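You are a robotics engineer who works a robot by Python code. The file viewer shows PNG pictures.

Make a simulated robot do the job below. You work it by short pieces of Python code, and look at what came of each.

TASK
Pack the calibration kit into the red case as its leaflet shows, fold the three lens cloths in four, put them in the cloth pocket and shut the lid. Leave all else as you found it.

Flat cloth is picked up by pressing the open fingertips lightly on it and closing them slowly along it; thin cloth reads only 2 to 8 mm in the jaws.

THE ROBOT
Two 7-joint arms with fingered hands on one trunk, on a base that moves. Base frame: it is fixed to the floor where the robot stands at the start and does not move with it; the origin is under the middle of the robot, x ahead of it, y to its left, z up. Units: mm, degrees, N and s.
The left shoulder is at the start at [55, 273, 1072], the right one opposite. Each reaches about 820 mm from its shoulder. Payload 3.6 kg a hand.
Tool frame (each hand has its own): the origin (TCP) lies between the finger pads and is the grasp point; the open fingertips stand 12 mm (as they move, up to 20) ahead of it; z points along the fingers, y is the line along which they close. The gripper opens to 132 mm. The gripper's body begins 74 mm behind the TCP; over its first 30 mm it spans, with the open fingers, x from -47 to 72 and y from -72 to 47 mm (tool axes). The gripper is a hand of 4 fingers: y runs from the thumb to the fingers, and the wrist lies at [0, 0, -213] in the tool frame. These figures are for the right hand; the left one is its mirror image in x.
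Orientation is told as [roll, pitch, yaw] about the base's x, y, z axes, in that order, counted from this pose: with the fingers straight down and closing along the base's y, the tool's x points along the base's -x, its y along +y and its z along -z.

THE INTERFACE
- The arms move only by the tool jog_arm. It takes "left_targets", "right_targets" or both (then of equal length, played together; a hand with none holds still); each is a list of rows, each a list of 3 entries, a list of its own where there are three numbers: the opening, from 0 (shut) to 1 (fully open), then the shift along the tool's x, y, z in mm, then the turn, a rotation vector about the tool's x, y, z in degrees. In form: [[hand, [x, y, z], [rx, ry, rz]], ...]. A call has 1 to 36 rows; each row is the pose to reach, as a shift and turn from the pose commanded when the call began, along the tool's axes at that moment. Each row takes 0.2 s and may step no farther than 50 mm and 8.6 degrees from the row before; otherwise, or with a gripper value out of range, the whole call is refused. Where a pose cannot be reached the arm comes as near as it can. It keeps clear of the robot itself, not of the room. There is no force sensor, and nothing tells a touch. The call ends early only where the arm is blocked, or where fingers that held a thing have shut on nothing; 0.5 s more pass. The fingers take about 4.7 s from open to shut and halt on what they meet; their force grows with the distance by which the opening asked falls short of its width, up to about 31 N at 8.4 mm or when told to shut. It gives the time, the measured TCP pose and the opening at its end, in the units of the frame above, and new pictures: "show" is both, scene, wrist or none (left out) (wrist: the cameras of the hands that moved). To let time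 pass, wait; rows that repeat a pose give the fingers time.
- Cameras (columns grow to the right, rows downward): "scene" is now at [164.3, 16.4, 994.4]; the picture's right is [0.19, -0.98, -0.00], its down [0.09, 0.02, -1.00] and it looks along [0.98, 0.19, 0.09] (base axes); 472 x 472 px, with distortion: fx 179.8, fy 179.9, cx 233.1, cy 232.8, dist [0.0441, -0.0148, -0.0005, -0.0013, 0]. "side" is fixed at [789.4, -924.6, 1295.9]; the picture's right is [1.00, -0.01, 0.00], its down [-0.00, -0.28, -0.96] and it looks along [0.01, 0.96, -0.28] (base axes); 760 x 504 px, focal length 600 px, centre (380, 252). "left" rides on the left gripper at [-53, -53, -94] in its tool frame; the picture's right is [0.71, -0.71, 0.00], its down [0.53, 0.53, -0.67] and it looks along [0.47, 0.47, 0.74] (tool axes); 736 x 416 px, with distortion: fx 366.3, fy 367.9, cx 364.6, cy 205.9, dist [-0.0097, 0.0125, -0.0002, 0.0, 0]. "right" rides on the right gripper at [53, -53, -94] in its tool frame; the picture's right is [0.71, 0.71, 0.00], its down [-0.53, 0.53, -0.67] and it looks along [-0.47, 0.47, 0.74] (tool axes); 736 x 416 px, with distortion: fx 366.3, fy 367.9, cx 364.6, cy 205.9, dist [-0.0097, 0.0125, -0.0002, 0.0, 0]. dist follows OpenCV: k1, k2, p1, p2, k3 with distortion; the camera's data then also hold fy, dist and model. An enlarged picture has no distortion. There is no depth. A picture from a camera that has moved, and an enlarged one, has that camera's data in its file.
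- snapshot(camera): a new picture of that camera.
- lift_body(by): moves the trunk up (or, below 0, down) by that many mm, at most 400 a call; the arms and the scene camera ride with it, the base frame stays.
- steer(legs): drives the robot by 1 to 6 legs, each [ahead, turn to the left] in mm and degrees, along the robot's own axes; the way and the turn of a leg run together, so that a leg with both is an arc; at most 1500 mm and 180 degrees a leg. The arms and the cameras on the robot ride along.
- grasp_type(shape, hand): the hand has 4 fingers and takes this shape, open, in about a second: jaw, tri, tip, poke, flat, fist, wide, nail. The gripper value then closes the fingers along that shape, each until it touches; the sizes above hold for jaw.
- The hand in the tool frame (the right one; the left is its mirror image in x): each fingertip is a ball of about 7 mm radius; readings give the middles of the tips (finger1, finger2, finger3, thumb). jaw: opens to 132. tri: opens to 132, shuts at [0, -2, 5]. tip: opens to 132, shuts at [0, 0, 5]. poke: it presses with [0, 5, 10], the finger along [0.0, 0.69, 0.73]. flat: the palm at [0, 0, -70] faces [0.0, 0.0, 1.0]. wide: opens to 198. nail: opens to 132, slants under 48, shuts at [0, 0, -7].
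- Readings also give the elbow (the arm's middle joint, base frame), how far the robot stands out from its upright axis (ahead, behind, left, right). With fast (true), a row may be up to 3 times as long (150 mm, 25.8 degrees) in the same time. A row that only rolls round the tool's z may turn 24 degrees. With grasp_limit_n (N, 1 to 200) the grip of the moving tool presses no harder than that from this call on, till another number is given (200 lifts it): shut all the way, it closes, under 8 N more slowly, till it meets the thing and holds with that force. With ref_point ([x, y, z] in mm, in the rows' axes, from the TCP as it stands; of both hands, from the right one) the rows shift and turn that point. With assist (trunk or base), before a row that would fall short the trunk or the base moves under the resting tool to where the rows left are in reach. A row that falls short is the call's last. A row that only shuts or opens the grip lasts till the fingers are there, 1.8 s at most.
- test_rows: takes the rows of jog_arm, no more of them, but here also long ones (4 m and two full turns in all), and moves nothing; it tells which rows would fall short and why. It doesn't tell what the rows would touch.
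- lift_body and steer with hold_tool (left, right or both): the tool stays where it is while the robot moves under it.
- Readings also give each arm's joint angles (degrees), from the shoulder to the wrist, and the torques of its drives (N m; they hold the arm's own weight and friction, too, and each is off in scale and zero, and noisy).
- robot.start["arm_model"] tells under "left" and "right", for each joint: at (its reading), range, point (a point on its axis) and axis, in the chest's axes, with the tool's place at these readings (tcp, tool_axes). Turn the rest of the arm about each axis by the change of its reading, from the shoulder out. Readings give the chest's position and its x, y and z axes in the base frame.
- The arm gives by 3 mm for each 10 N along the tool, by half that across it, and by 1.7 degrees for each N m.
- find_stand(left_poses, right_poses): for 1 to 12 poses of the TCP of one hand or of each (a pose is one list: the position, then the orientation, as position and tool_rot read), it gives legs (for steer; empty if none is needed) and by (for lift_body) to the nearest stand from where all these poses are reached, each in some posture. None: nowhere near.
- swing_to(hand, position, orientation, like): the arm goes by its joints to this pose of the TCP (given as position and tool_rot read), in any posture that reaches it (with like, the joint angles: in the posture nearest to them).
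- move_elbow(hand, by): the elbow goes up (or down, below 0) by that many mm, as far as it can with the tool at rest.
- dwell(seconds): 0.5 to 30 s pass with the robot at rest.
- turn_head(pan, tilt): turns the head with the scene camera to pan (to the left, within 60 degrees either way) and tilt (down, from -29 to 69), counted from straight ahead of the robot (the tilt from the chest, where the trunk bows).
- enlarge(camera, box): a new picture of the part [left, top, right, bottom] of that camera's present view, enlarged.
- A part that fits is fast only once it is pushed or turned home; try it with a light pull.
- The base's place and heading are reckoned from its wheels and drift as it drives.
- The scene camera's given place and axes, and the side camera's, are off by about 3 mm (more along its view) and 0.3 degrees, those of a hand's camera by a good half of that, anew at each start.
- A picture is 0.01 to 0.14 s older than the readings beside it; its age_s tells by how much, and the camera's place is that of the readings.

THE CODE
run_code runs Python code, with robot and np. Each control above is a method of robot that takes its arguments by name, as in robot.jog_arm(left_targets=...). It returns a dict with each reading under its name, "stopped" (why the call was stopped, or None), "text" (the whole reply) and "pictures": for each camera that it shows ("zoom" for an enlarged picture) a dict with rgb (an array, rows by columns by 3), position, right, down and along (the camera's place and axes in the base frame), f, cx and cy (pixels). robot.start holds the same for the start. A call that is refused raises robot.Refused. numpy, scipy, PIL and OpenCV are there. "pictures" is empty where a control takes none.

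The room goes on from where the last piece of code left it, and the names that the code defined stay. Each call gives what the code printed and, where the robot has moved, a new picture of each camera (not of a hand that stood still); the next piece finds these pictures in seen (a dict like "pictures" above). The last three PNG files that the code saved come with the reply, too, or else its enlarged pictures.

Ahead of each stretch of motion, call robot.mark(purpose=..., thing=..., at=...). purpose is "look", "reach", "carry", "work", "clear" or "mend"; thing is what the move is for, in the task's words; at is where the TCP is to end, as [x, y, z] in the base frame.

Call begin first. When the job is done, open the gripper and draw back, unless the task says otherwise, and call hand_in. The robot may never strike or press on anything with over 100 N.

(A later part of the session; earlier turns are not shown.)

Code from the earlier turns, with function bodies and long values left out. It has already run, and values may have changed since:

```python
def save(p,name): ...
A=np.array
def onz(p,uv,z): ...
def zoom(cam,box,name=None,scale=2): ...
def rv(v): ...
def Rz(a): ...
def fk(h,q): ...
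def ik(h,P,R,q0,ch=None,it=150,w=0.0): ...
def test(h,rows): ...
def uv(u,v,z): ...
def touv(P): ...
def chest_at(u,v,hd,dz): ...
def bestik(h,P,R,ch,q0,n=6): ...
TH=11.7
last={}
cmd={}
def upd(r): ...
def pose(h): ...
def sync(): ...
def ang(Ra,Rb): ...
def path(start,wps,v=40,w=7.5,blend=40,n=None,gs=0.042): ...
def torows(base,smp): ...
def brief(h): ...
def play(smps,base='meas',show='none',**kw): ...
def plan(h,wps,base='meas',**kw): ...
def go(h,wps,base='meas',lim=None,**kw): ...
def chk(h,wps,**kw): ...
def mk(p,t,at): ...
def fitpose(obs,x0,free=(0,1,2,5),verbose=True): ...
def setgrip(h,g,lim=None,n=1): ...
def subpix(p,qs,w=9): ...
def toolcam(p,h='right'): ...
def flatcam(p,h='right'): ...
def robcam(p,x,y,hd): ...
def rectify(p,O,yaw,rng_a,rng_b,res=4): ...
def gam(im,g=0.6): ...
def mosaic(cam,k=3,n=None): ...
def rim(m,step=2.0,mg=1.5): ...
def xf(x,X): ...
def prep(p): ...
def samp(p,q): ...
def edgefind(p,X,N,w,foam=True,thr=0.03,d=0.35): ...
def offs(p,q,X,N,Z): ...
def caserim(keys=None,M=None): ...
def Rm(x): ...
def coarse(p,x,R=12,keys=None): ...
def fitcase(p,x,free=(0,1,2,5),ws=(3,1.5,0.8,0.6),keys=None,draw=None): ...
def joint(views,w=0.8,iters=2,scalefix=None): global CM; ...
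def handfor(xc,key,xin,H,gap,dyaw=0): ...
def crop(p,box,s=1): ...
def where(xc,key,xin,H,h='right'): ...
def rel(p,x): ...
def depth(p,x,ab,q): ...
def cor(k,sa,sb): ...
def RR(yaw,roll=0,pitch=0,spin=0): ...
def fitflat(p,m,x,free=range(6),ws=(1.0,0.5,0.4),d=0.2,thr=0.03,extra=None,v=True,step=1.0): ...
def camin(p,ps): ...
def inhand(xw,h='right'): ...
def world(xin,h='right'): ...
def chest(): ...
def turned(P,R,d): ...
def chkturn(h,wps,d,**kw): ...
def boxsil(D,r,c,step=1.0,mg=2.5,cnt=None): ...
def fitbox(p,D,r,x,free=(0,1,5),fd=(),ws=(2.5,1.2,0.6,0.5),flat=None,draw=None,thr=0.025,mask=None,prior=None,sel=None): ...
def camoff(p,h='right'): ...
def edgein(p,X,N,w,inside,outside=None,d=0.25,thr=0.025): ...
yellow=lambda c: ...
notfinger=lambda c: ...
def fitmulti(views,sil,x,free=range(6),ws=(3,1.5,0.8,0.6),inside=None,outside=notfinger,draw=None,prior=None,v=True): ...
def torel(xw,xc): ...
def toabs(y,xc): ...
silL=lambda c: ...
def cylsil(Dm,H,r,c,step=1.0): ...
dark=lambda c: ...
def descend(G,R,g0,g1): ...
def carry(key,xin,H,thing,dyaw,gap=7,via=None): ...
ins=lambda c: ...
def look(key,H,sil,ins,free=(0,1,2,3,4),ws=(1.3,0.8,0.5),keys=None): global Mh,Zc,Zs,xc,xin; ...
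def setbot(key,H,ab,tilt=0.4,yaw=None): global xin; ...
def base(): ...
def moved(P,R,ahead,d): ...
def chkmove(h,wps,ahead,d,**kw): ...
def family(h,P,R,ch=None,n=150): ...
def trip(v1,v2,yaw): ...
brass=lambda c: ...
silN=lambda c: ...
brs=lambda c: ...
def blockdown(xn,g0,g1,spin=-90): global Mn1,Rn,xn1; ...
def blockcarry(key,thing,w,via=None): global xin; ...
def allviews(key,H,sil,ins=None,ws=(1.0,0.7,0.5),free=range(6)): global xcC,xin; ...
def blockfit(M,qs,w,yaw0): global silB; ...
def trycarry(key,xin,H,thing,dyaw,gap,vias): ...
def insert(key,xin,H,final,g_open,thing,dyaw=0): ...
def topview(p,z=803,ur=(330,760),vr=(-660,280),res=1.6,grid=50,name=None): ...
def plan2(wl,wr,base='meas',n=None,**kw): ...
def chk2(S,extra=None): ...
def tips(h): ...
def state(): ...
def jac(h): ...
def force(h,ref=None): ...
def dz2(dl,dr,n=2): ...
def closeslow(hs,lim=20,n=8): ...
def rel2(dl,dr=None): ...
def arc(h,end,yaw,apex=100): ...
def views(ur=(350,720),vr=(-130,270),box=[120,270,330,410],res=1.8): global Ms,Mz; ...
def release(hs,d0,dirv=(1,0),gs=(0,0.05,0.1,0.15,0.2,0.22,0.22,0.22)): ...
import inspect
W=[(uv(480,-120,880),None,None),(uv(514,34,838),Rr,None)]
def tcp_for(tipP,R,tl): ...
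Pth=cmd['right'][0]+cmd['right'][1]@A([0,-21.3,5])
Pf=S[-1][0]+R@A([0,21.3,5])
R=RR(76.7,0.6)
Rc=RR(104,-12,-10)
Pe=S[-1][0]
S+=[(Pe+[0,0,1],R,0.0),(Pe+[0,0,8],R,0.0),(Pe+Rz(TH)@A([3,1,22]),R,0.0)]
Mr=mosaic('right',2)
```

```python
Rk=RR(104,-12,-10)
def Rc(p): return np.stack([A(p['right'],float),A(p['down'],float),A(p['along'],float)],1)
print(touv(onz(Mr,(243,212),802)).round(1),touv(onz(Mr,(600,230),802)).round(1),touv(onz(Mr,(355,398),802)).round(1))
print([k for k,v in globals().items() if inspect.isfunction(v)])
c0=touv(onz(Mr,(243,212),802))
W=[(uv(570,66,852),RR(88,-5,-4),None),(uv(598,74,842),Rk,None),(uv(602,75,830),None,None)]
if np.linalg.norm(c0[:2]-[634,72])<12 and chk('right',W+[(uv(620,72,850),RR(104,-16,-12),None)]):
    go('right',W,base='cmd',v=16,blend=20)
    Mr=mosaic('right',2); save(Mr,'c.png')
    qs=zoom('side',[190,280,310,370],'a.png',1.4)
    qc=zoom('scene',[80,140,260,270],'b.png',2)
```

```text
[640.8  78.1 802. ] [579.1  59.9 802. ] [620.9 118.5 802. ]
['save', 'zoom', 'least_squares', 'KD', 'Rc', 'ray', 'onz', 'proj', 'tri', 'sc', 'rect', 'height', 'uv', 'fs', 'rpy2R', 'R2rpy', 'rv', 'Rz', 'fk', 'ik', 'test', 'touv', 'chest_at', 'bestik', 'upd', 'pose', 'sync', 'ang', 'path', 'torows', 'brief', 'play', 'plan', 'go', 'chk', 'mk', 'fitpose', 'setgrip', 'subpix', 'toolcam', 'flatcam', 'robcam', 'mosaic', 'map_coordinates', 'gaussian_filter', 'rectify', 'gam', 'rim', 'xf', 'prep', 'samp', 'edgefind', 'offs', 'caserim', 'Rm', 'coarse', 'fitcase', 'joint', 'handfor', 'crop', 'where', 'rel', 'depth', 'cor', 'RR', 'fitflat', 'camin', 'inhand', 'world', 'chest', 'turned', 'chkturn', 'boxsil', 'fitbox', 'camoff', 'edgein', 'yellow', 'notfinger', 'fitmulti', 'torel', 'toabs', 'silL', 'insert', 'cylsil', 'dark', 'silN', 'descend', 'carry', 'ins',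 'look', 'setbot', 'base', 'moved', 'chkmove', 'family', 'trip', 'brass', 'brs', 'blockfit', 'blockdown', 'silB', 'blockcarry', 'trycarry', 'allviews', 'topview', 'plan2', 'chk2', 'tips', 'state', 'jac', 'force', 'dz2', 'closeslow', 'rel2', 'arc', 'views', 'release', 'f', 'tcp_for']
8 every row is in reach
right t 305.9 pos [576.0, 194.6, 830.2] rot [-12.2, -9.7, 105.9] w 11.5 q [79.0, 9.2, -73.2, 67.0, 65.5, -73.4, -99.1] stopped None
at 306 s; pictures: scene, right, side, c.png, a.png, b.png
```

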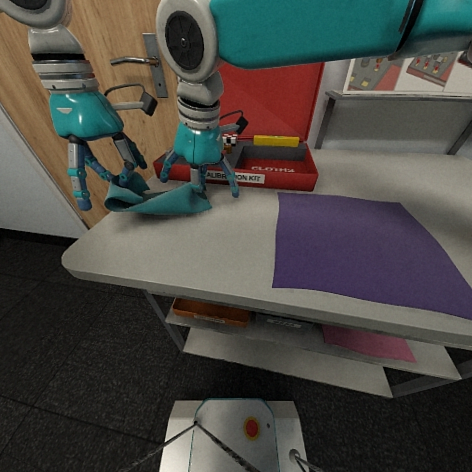

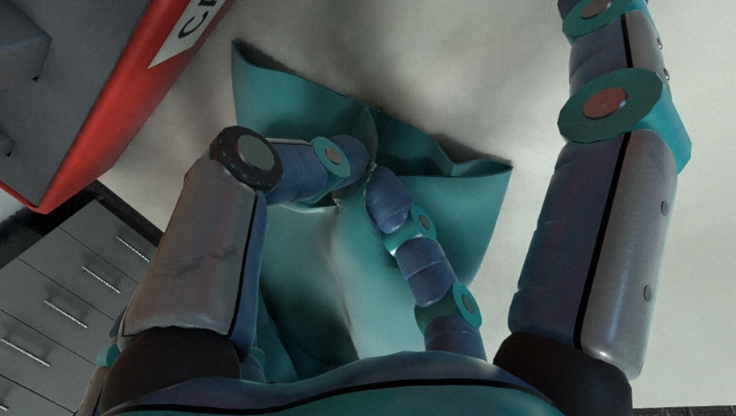

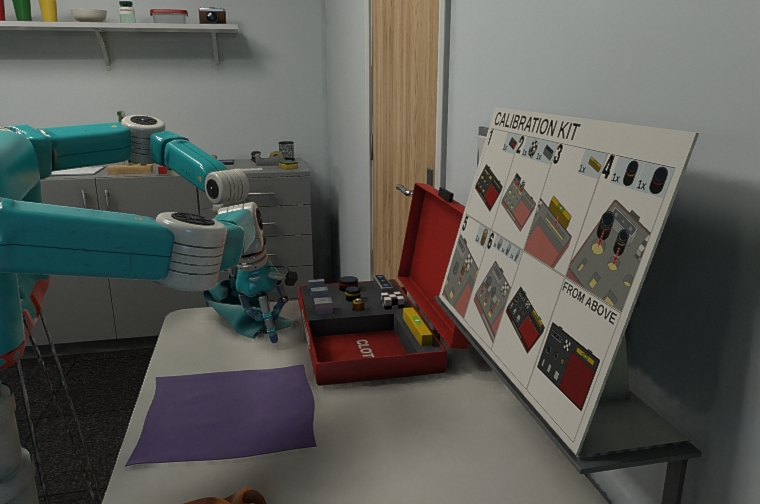

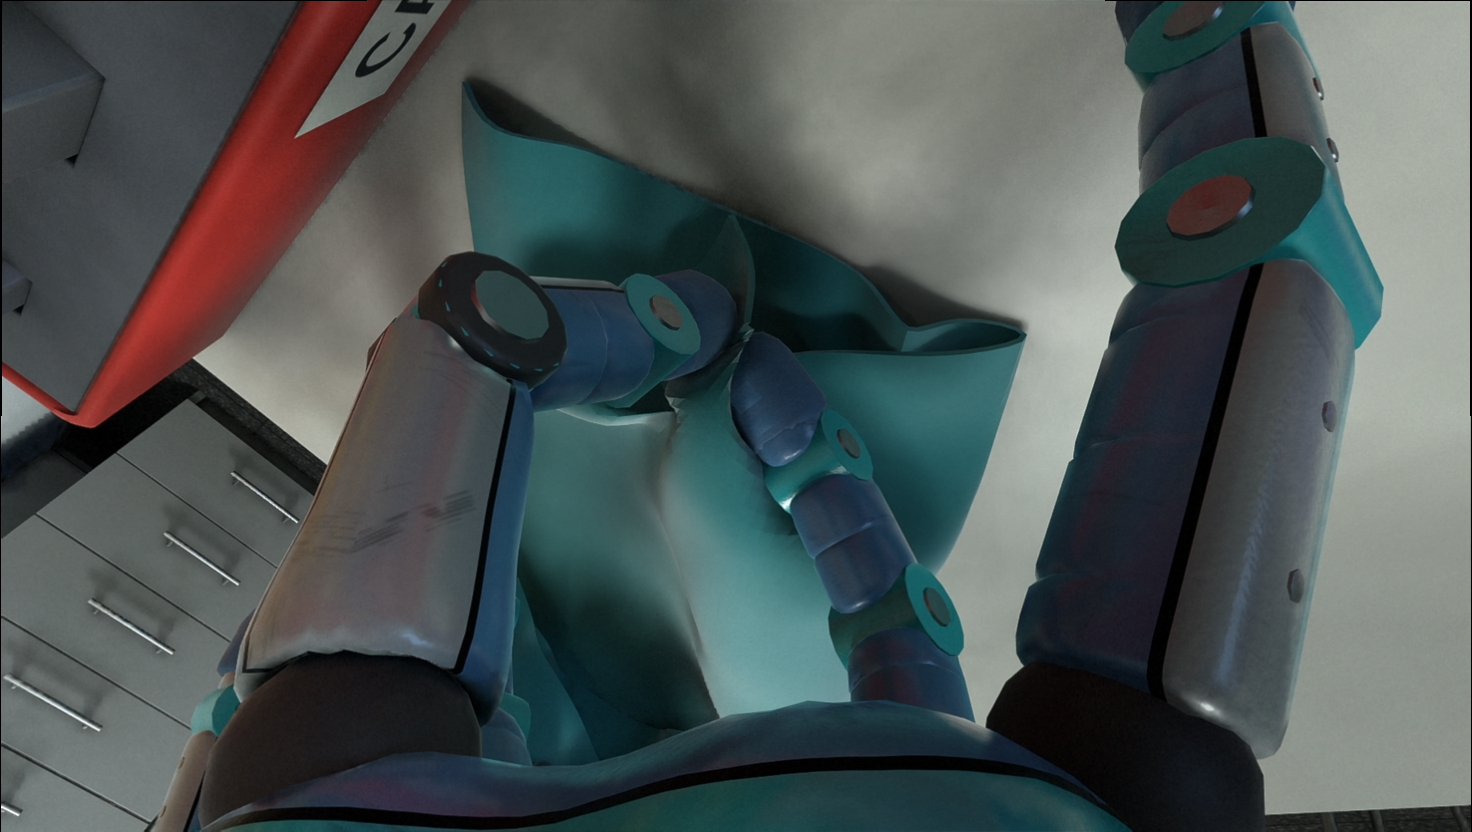

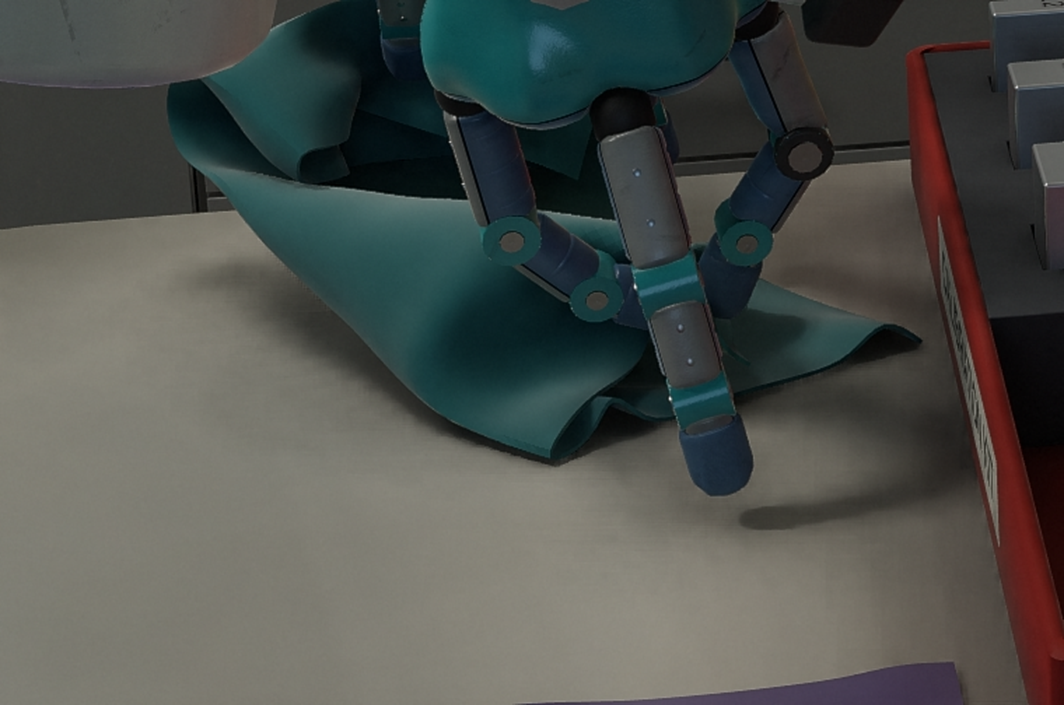

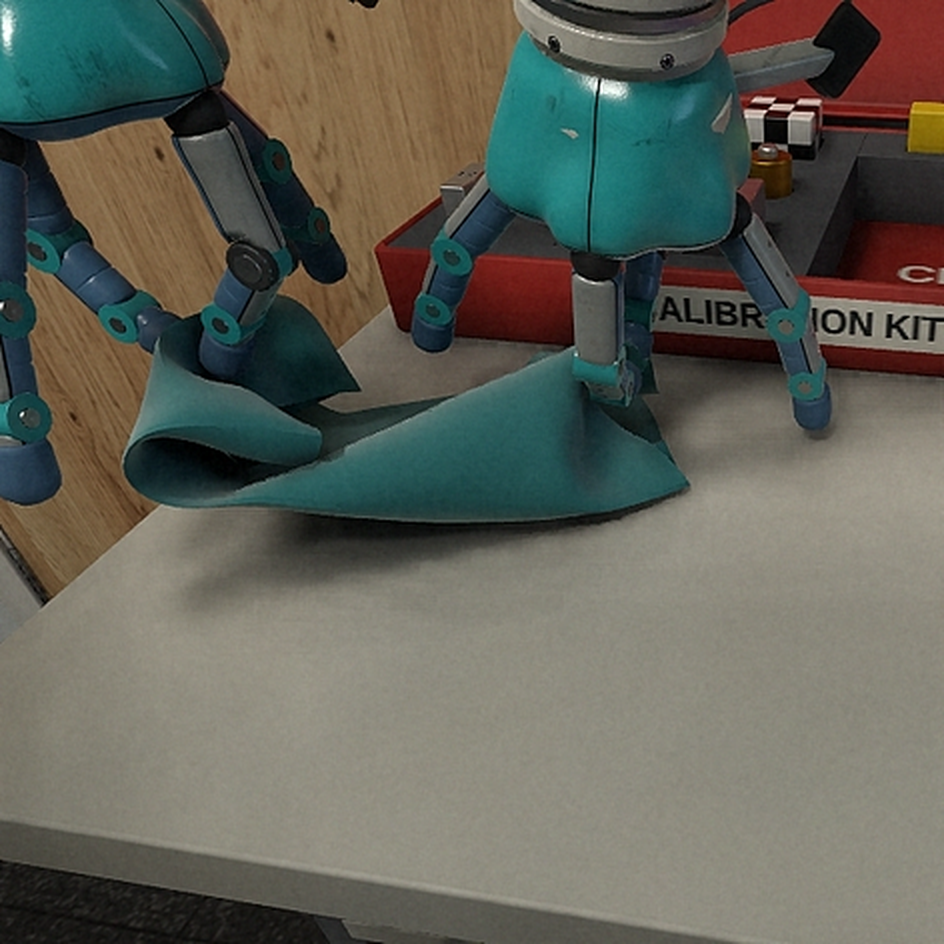

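```python
Rk2=RR(100,-5,-10)
W=[(uv(575,62,875),None,None),(uv(505,48,915),Rk2,None)]
if chk('right',W):
    go('right',W,base='cmd',v=18,blend=30)
    Mr=mosaic('right',2); save(Mr,'c.png')
    qs=zoom('side',[170,260,310,370],'a.png',1.4)
    qc=zoom('scene',[80,120,260,270],'b.png',2)
```

```text
6 every row is in reach
right t 308.3 pos [486.2, 149.3, 915.7] rot [-5.3, -9.9, 100.8] w 11.5 q [82.6, 16.9, -67.3, 93.2, 73.9, -87.1, -78.3] stopped None
at 309 s; pictures: scene, right, side, c.png, a.png, b.png
```

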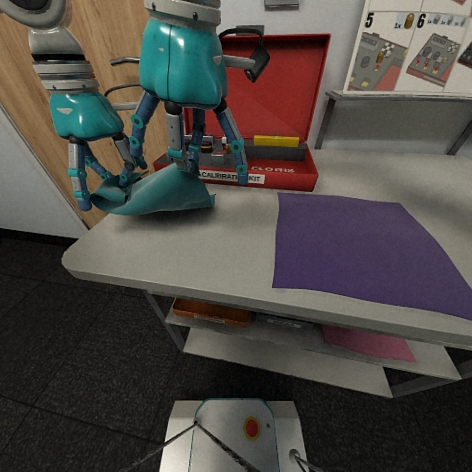

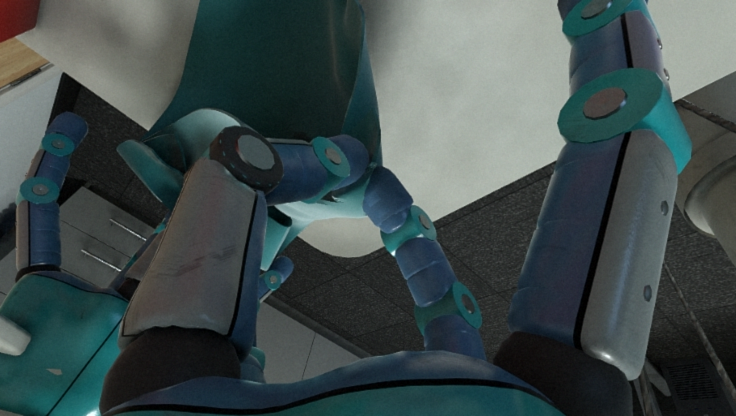

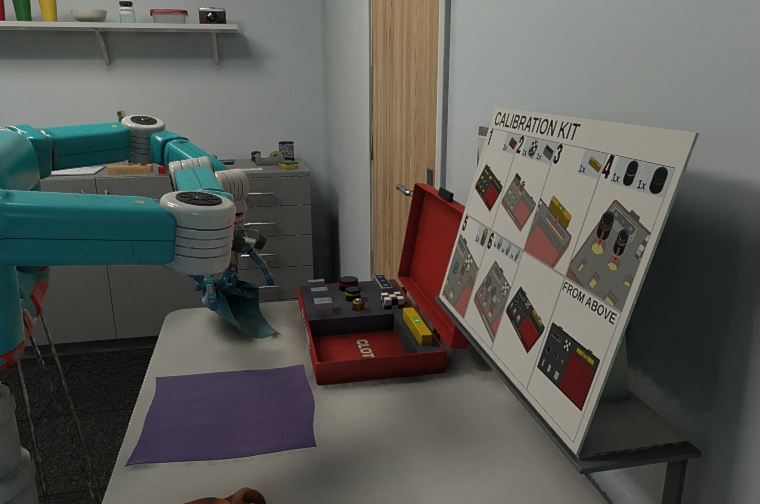

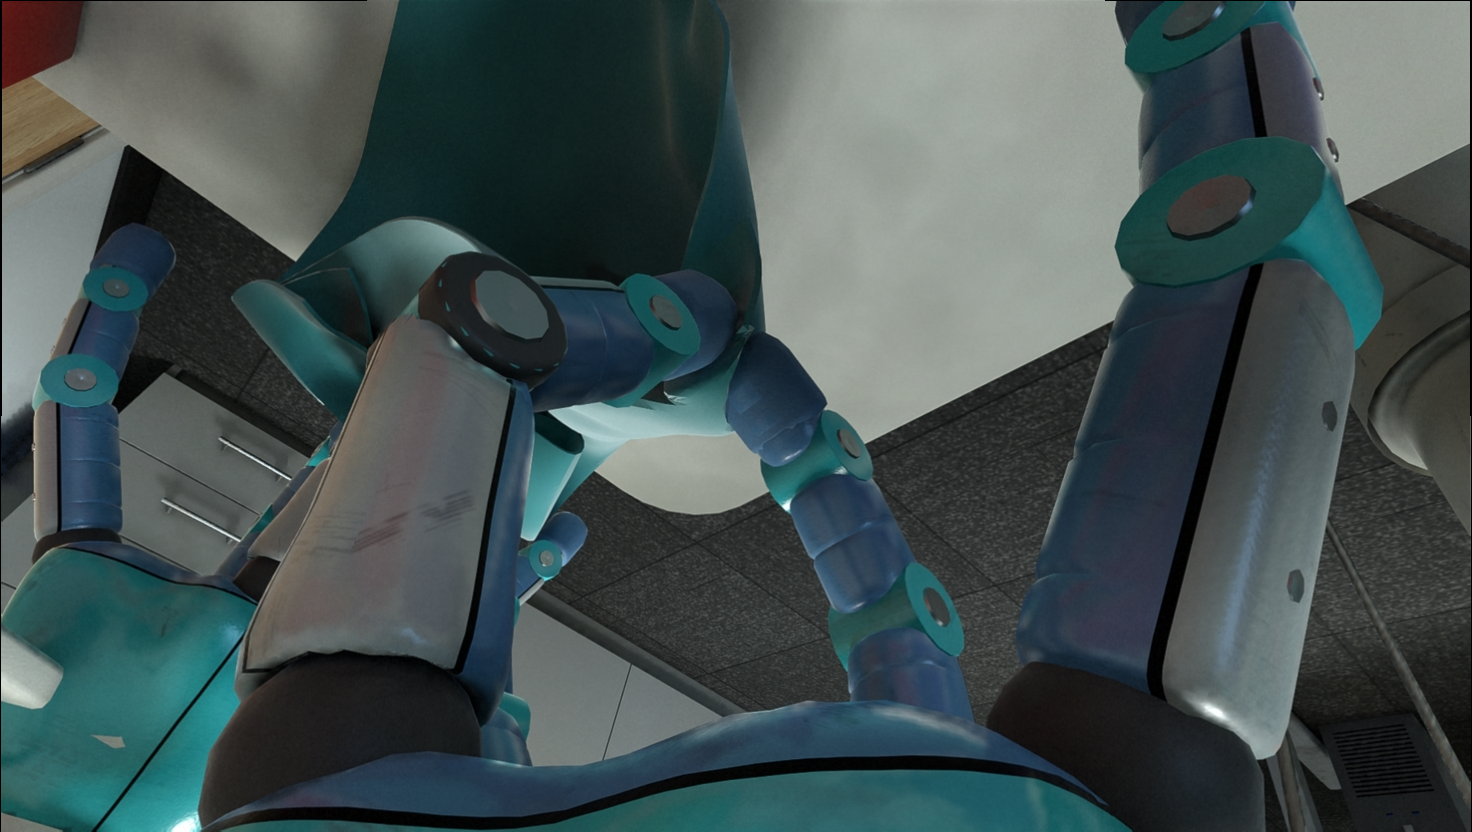

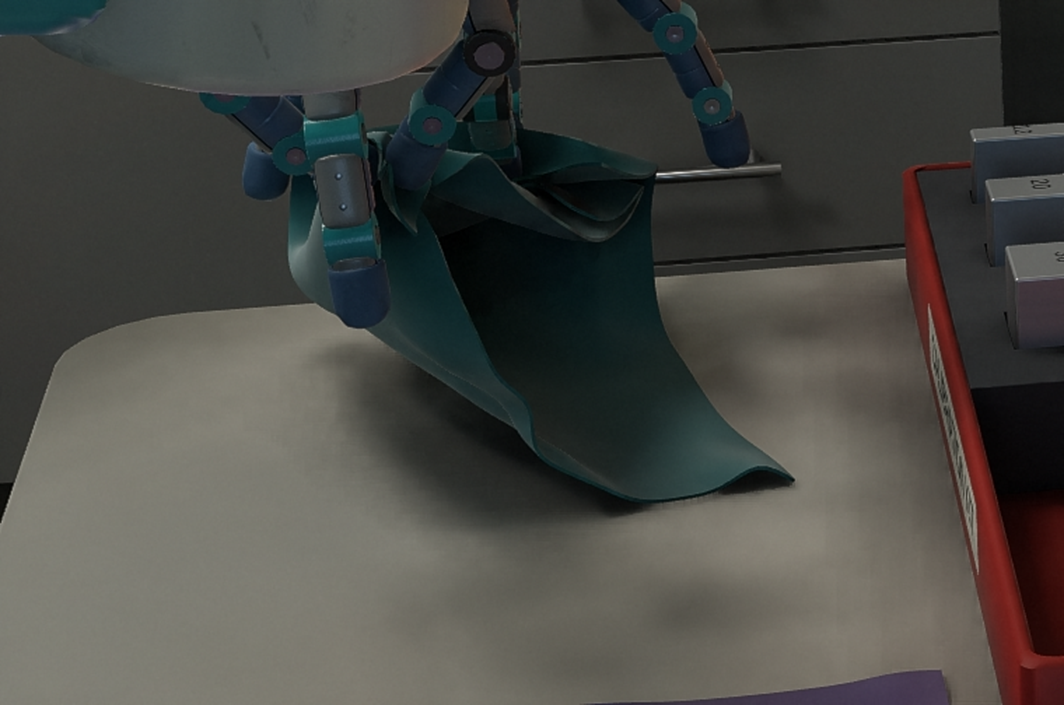

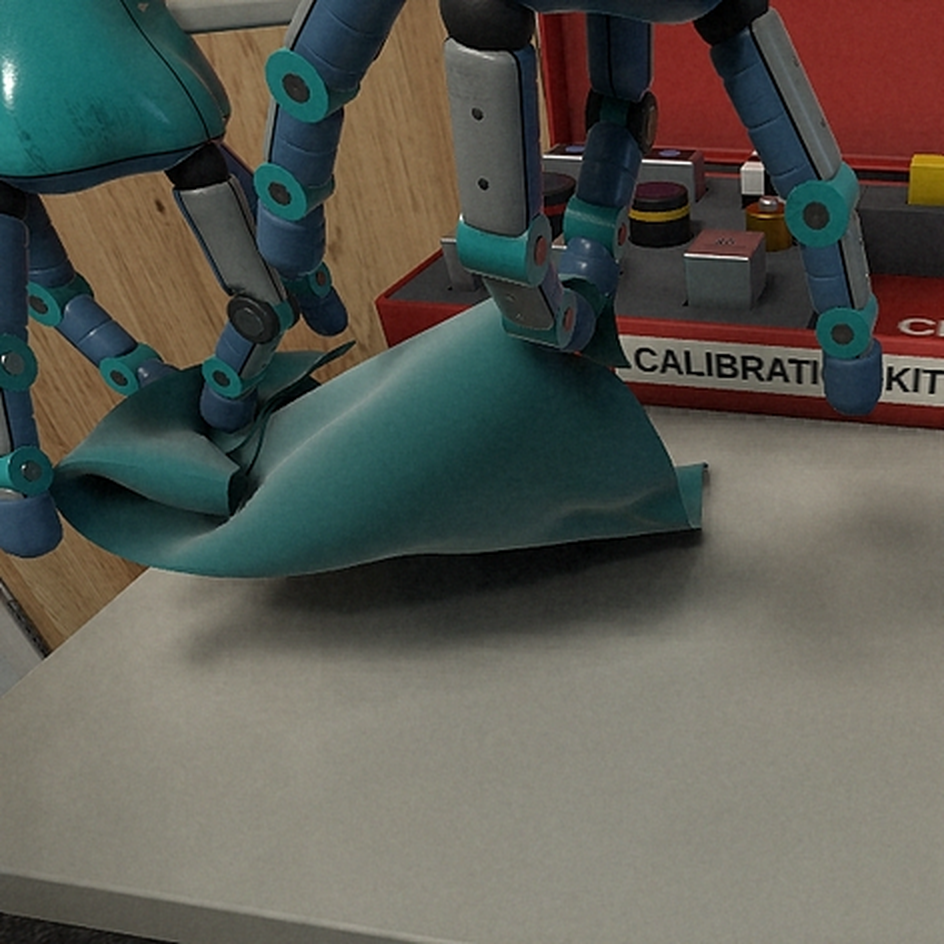

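```python
print(touv(onz(qc,(706,464),803)).round(1),touv(onz(qs,(793,481),807)).round(1))
W=[(uv(560,54,905),None,None),(uv(592,58,870),None,None),(uv(597,60,830),RR(100,-12,-10),None)]
if chk('right',W):
    go('right',W,base='cmd',v=16,blend=30)
    Mr=mosaic('right',2); save(Mr,'c.png')
    qs=zoom('side',[170,260,310,370],'a.png',1.4)
    qc=zoom('scene',[80,120,260,270],'b.png',2)
```

```text
[620.   47.6 803. ] [622.9  50.5 807. ]
6 every row is in reach
right t 311.5 pos [573.4, 179.6, 830.6] rot [-12.4, -9.9, 102.0] w 11.5 q [78.0, 11.9, -73.6, 72.5, 63.8, -74.8, -92.5] stopped None
at 311 s; pictures: scene, right, side, c.png, a.png, b.png
```

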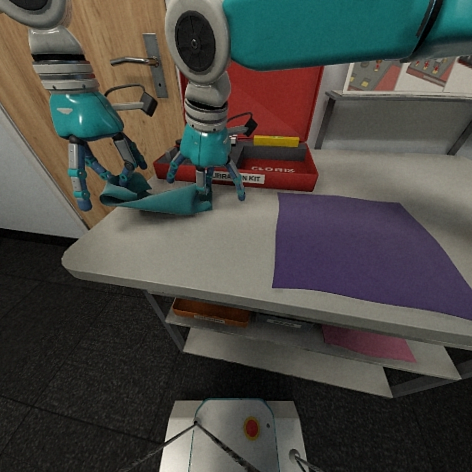

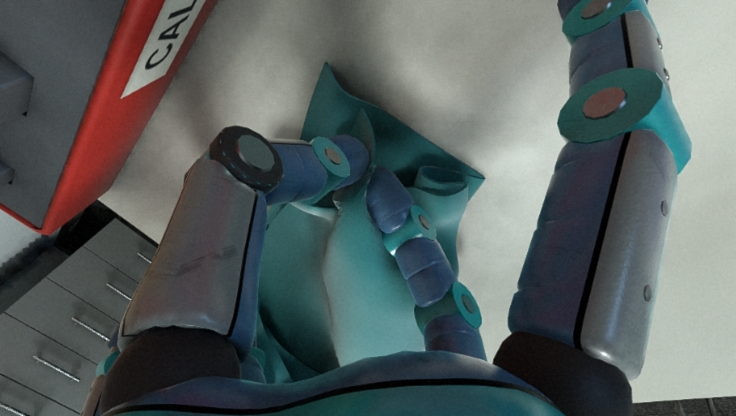

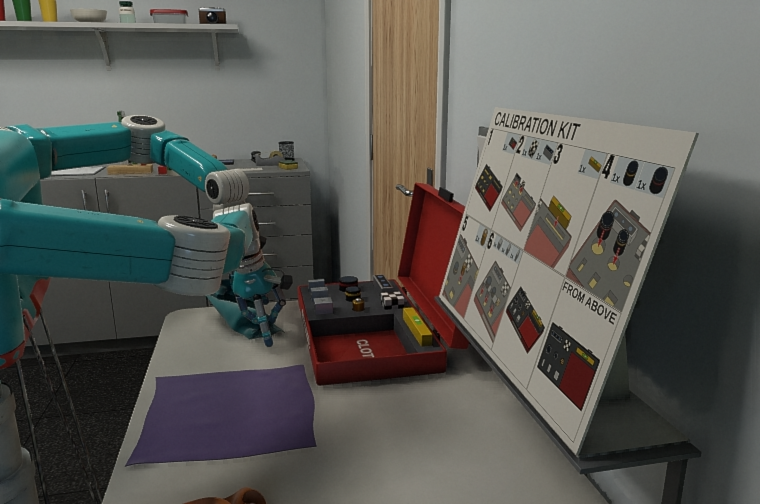

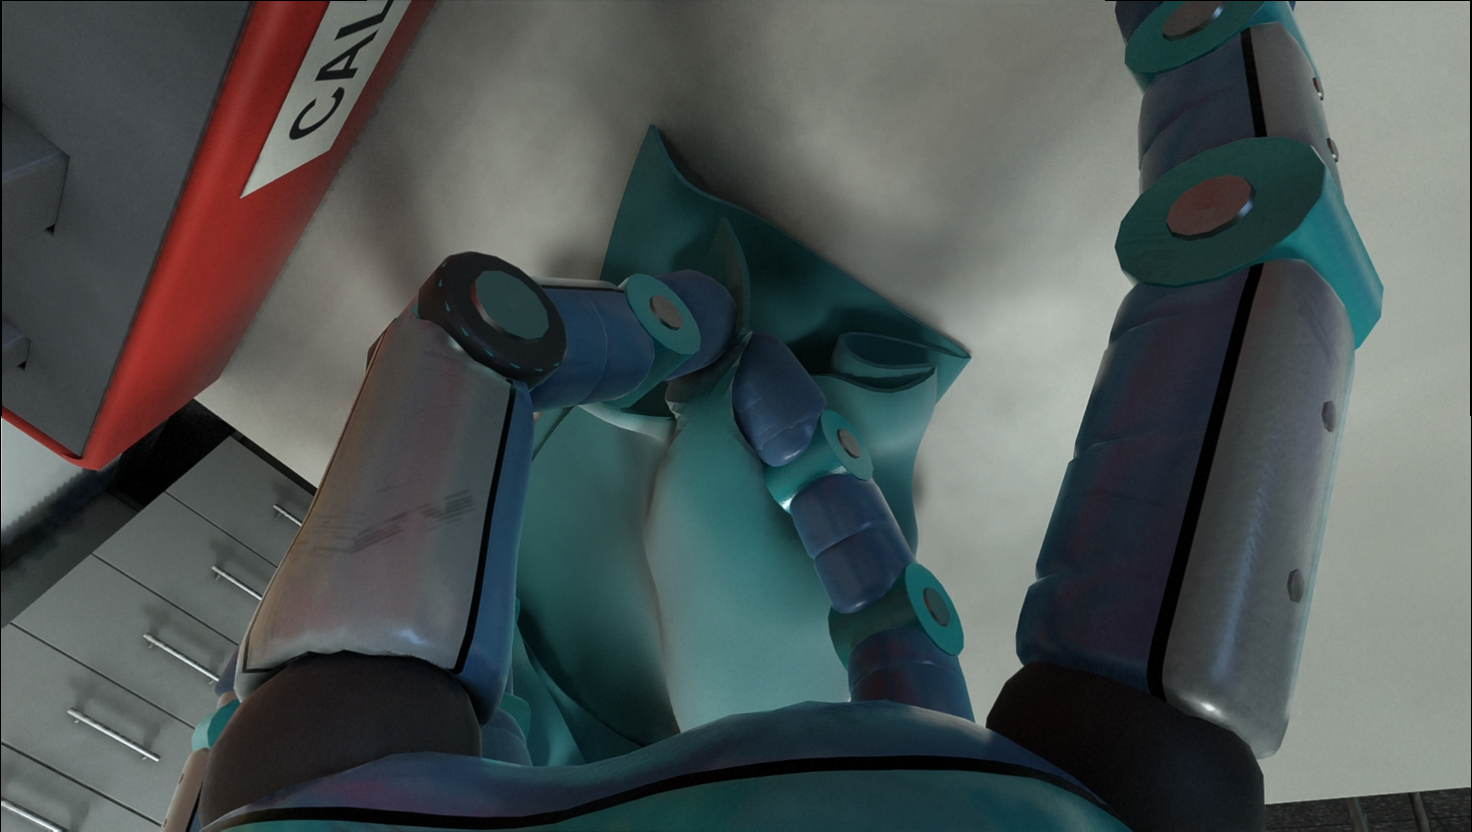

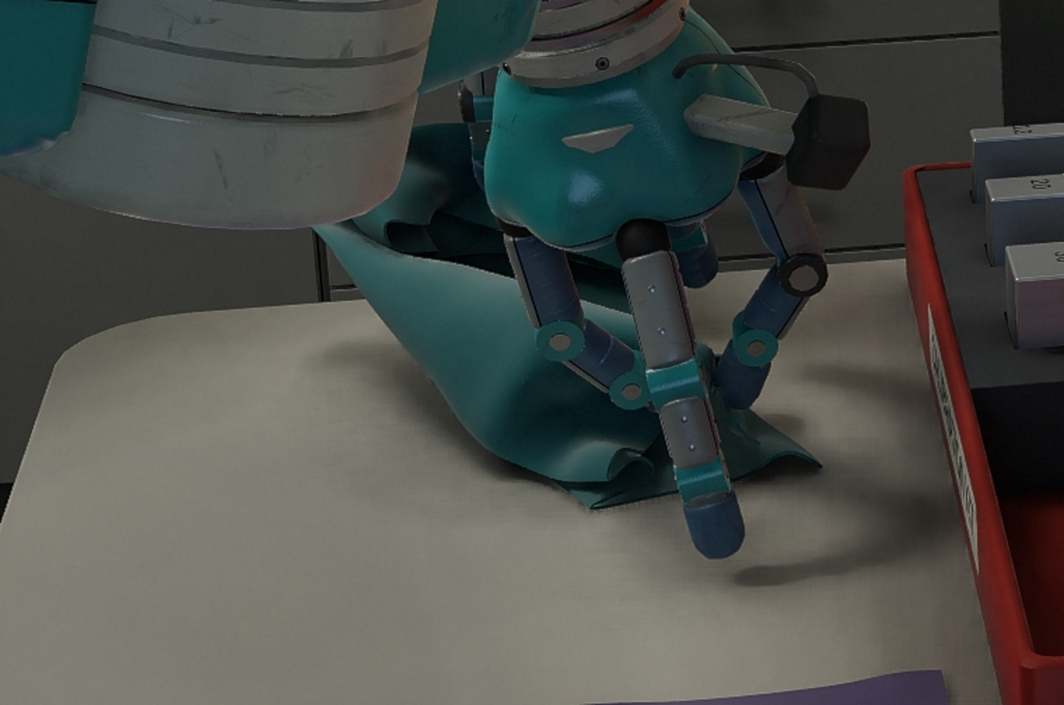

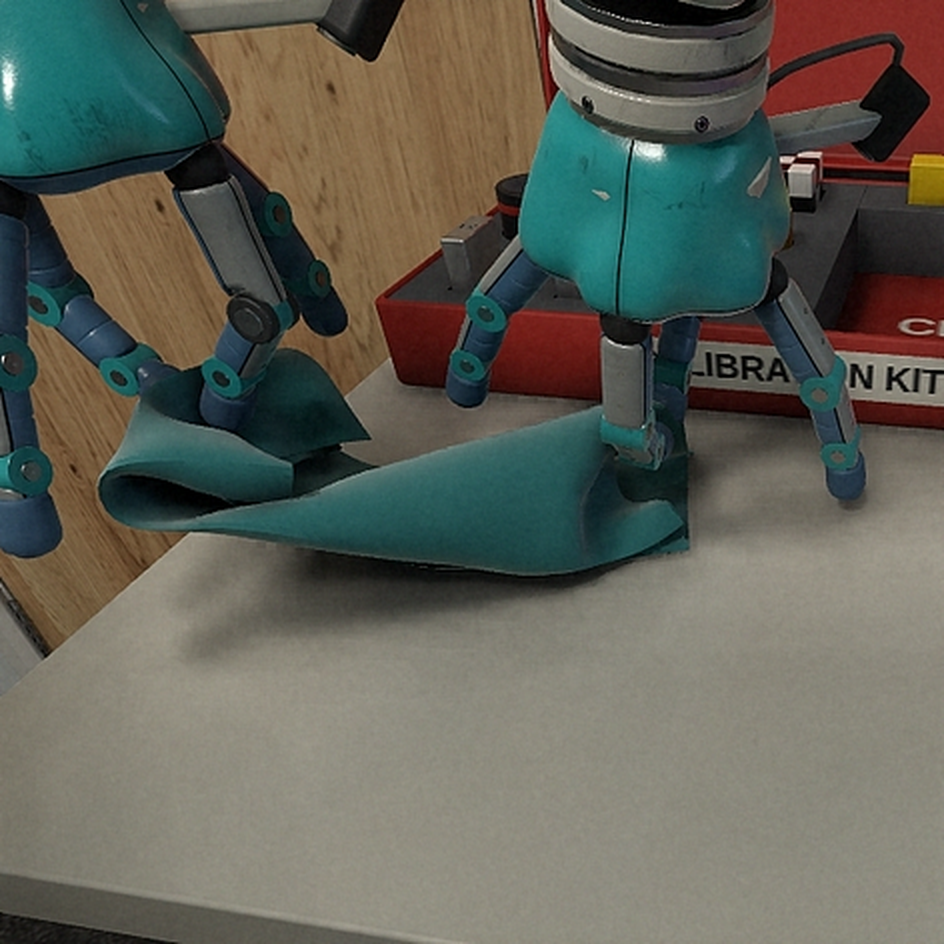

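```python
S=plan2([(uv(548,212,850),None,None),(uv(550,215,836),None,None)],[(uv(545,56,893),RR(100,-6,-10),None),(uv(484,54,872),RR(100,0,-10),None)],base='cmd',v=18,blend=30)
if chk2(S):
    play(S,'cmd')
    Mr=mosaic('right',2); save(Mr,'c.png')
    qs=zoom('side',[170,260,310,370],'a.png',1.4)
    qc=zoom('scene',[80,120,260,270],'b.png',2)
```

```text
['every row is in reach']
left t 314.0 pos [495.4, 321.4, 836.7] rot [-0.3, 0.1, 10.1] w 12.9 q [80.3, 51.8, -87.5, 94.6, -90.8, 71.7, -42.8] stopped None
right t 314.0 pos [464.3, 150.8, 872.5] rot [-0.3, -9.9, 99.6] w 11.5 q [78.0, 14.4, -69.5, 91.3, 73.4, -84.1, -78.2] stopped None
at 315 s; pictures: scene, right, left, side, c.png, a.png, b.png
```

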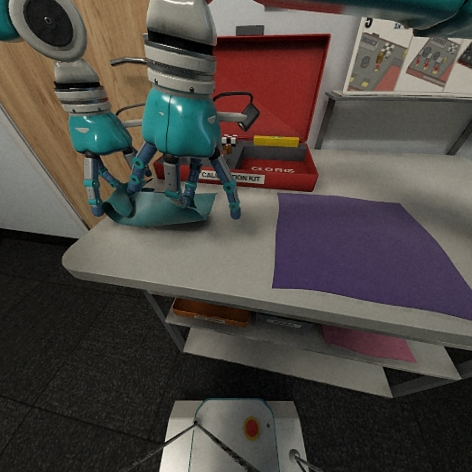

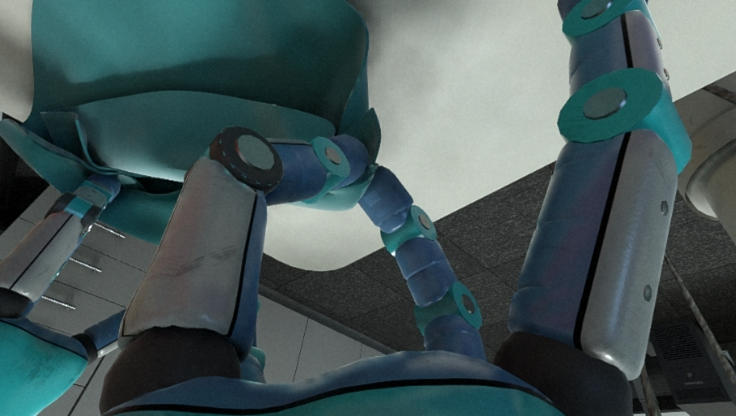

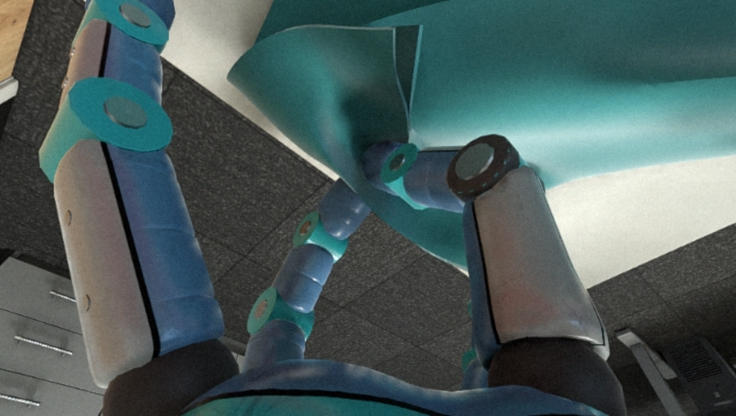

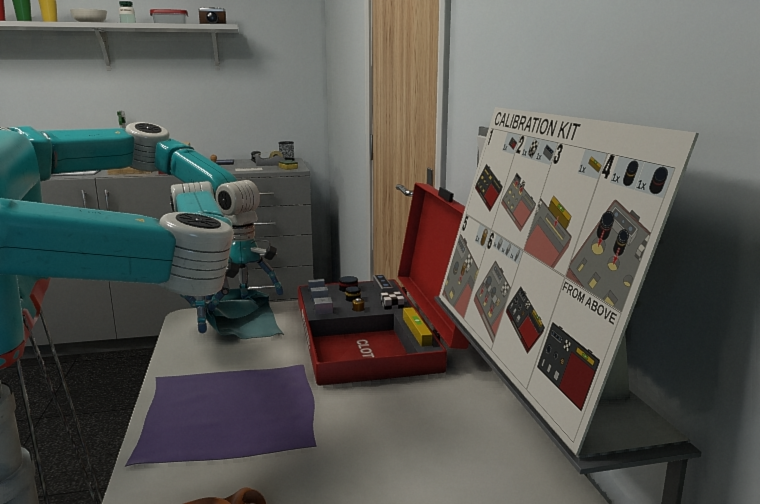

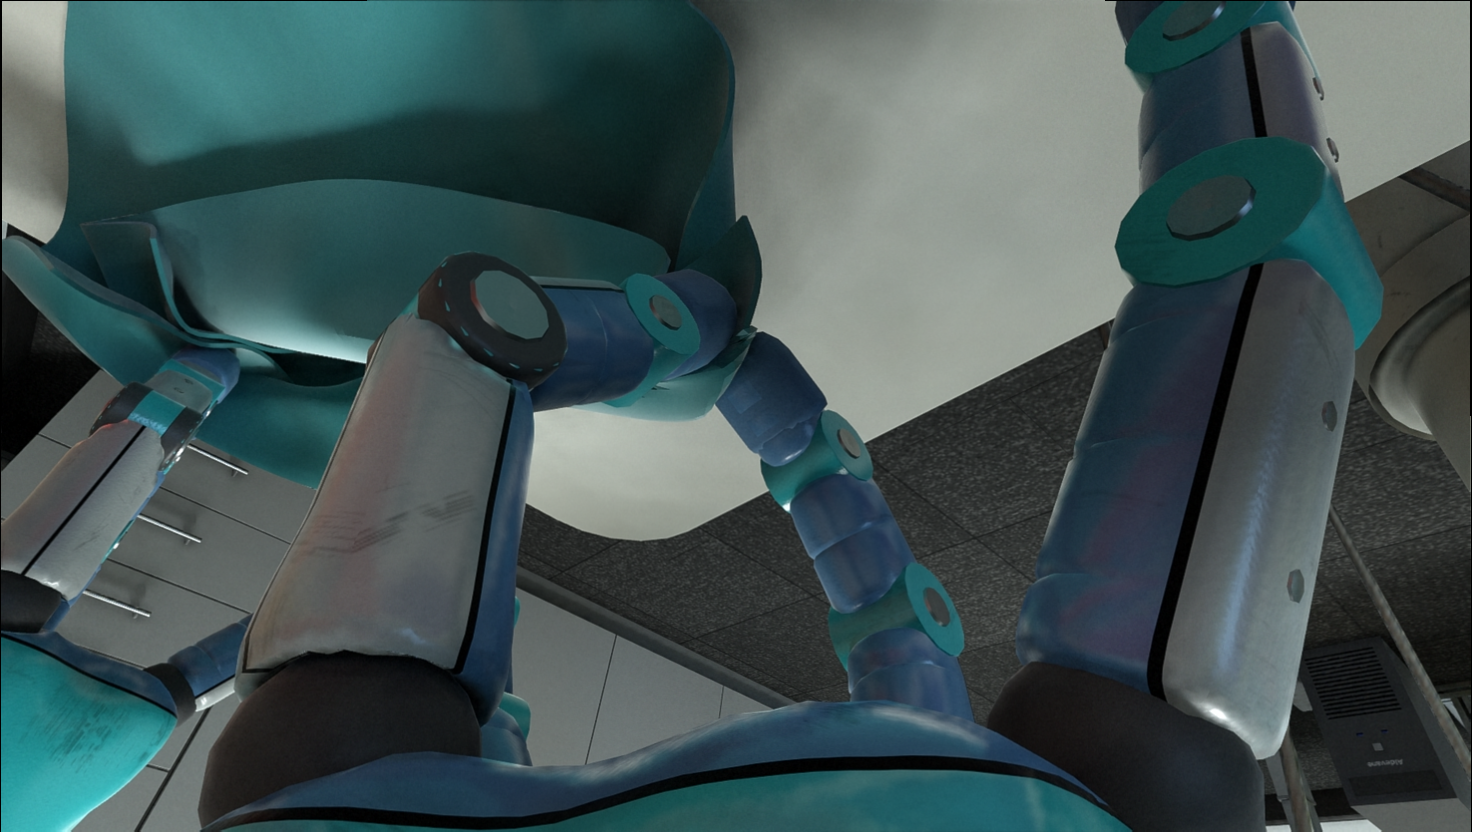

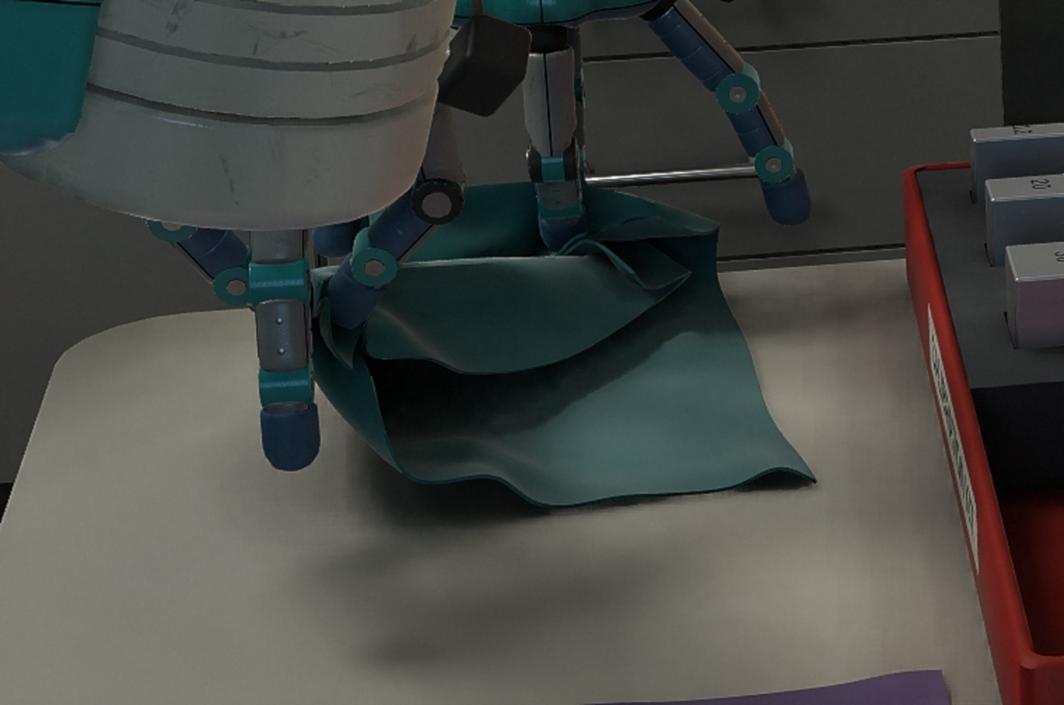

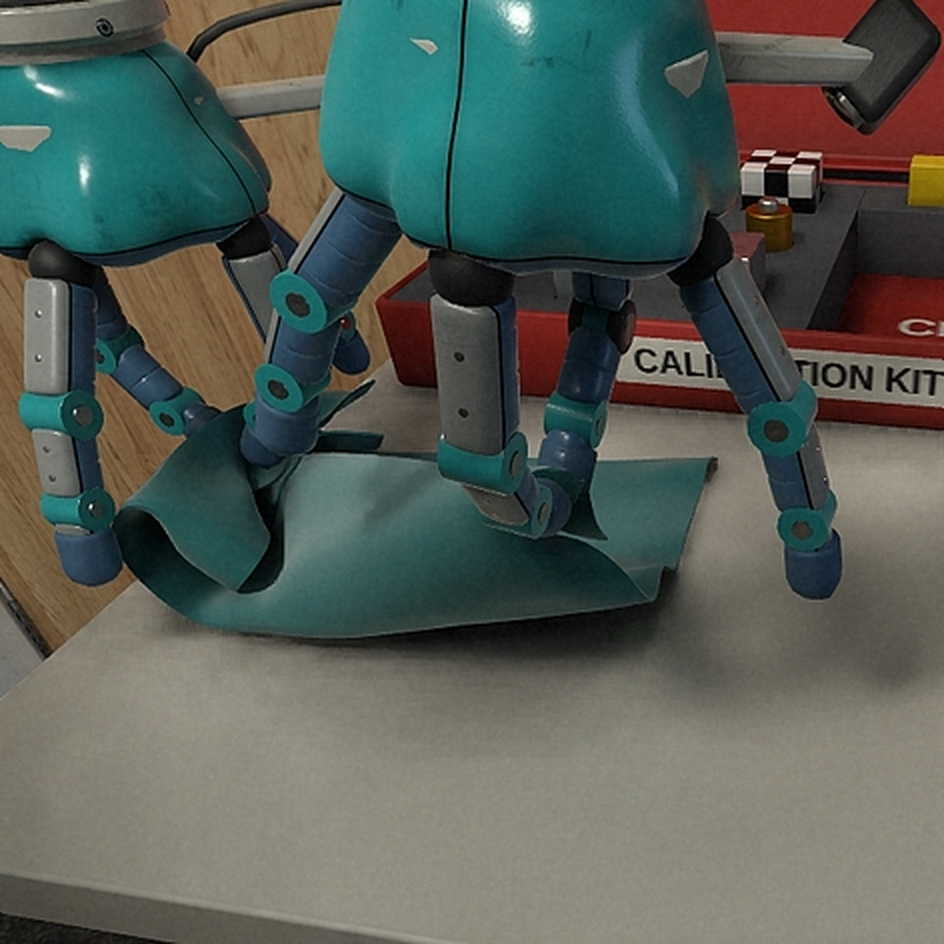

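```python
W=[(uv(482,54,845),None,None),(uv(515,55,848),None,None),(uv(555,57,842),RR(100,-8,-10),None),(uv(582,58,831),RR(100,-12,-10),None)]
if chk('right',W):
    go('right',W,base='cmd',v=14,blend=24)
    Mr=mosaic('right',2); save(Mr,'c.png')
    qs=zoom('side',[170,260,310,370],'a.png',1.4)
    qc=zoom('scene',[80,120,260,270],'b.png',2)
```

```text
6 every row is in reach
right t 318.0 pos [560.0, 174.4, 831.3] rot [-12.4, -10.1, 102.0] w 11.2 q [77.7, 12.9, -74.4, 76.6, 63.2, -75.4, -89.2] stopped None
at 318 s; pictures: scene, right, side, c.png, a.png, b.png
```

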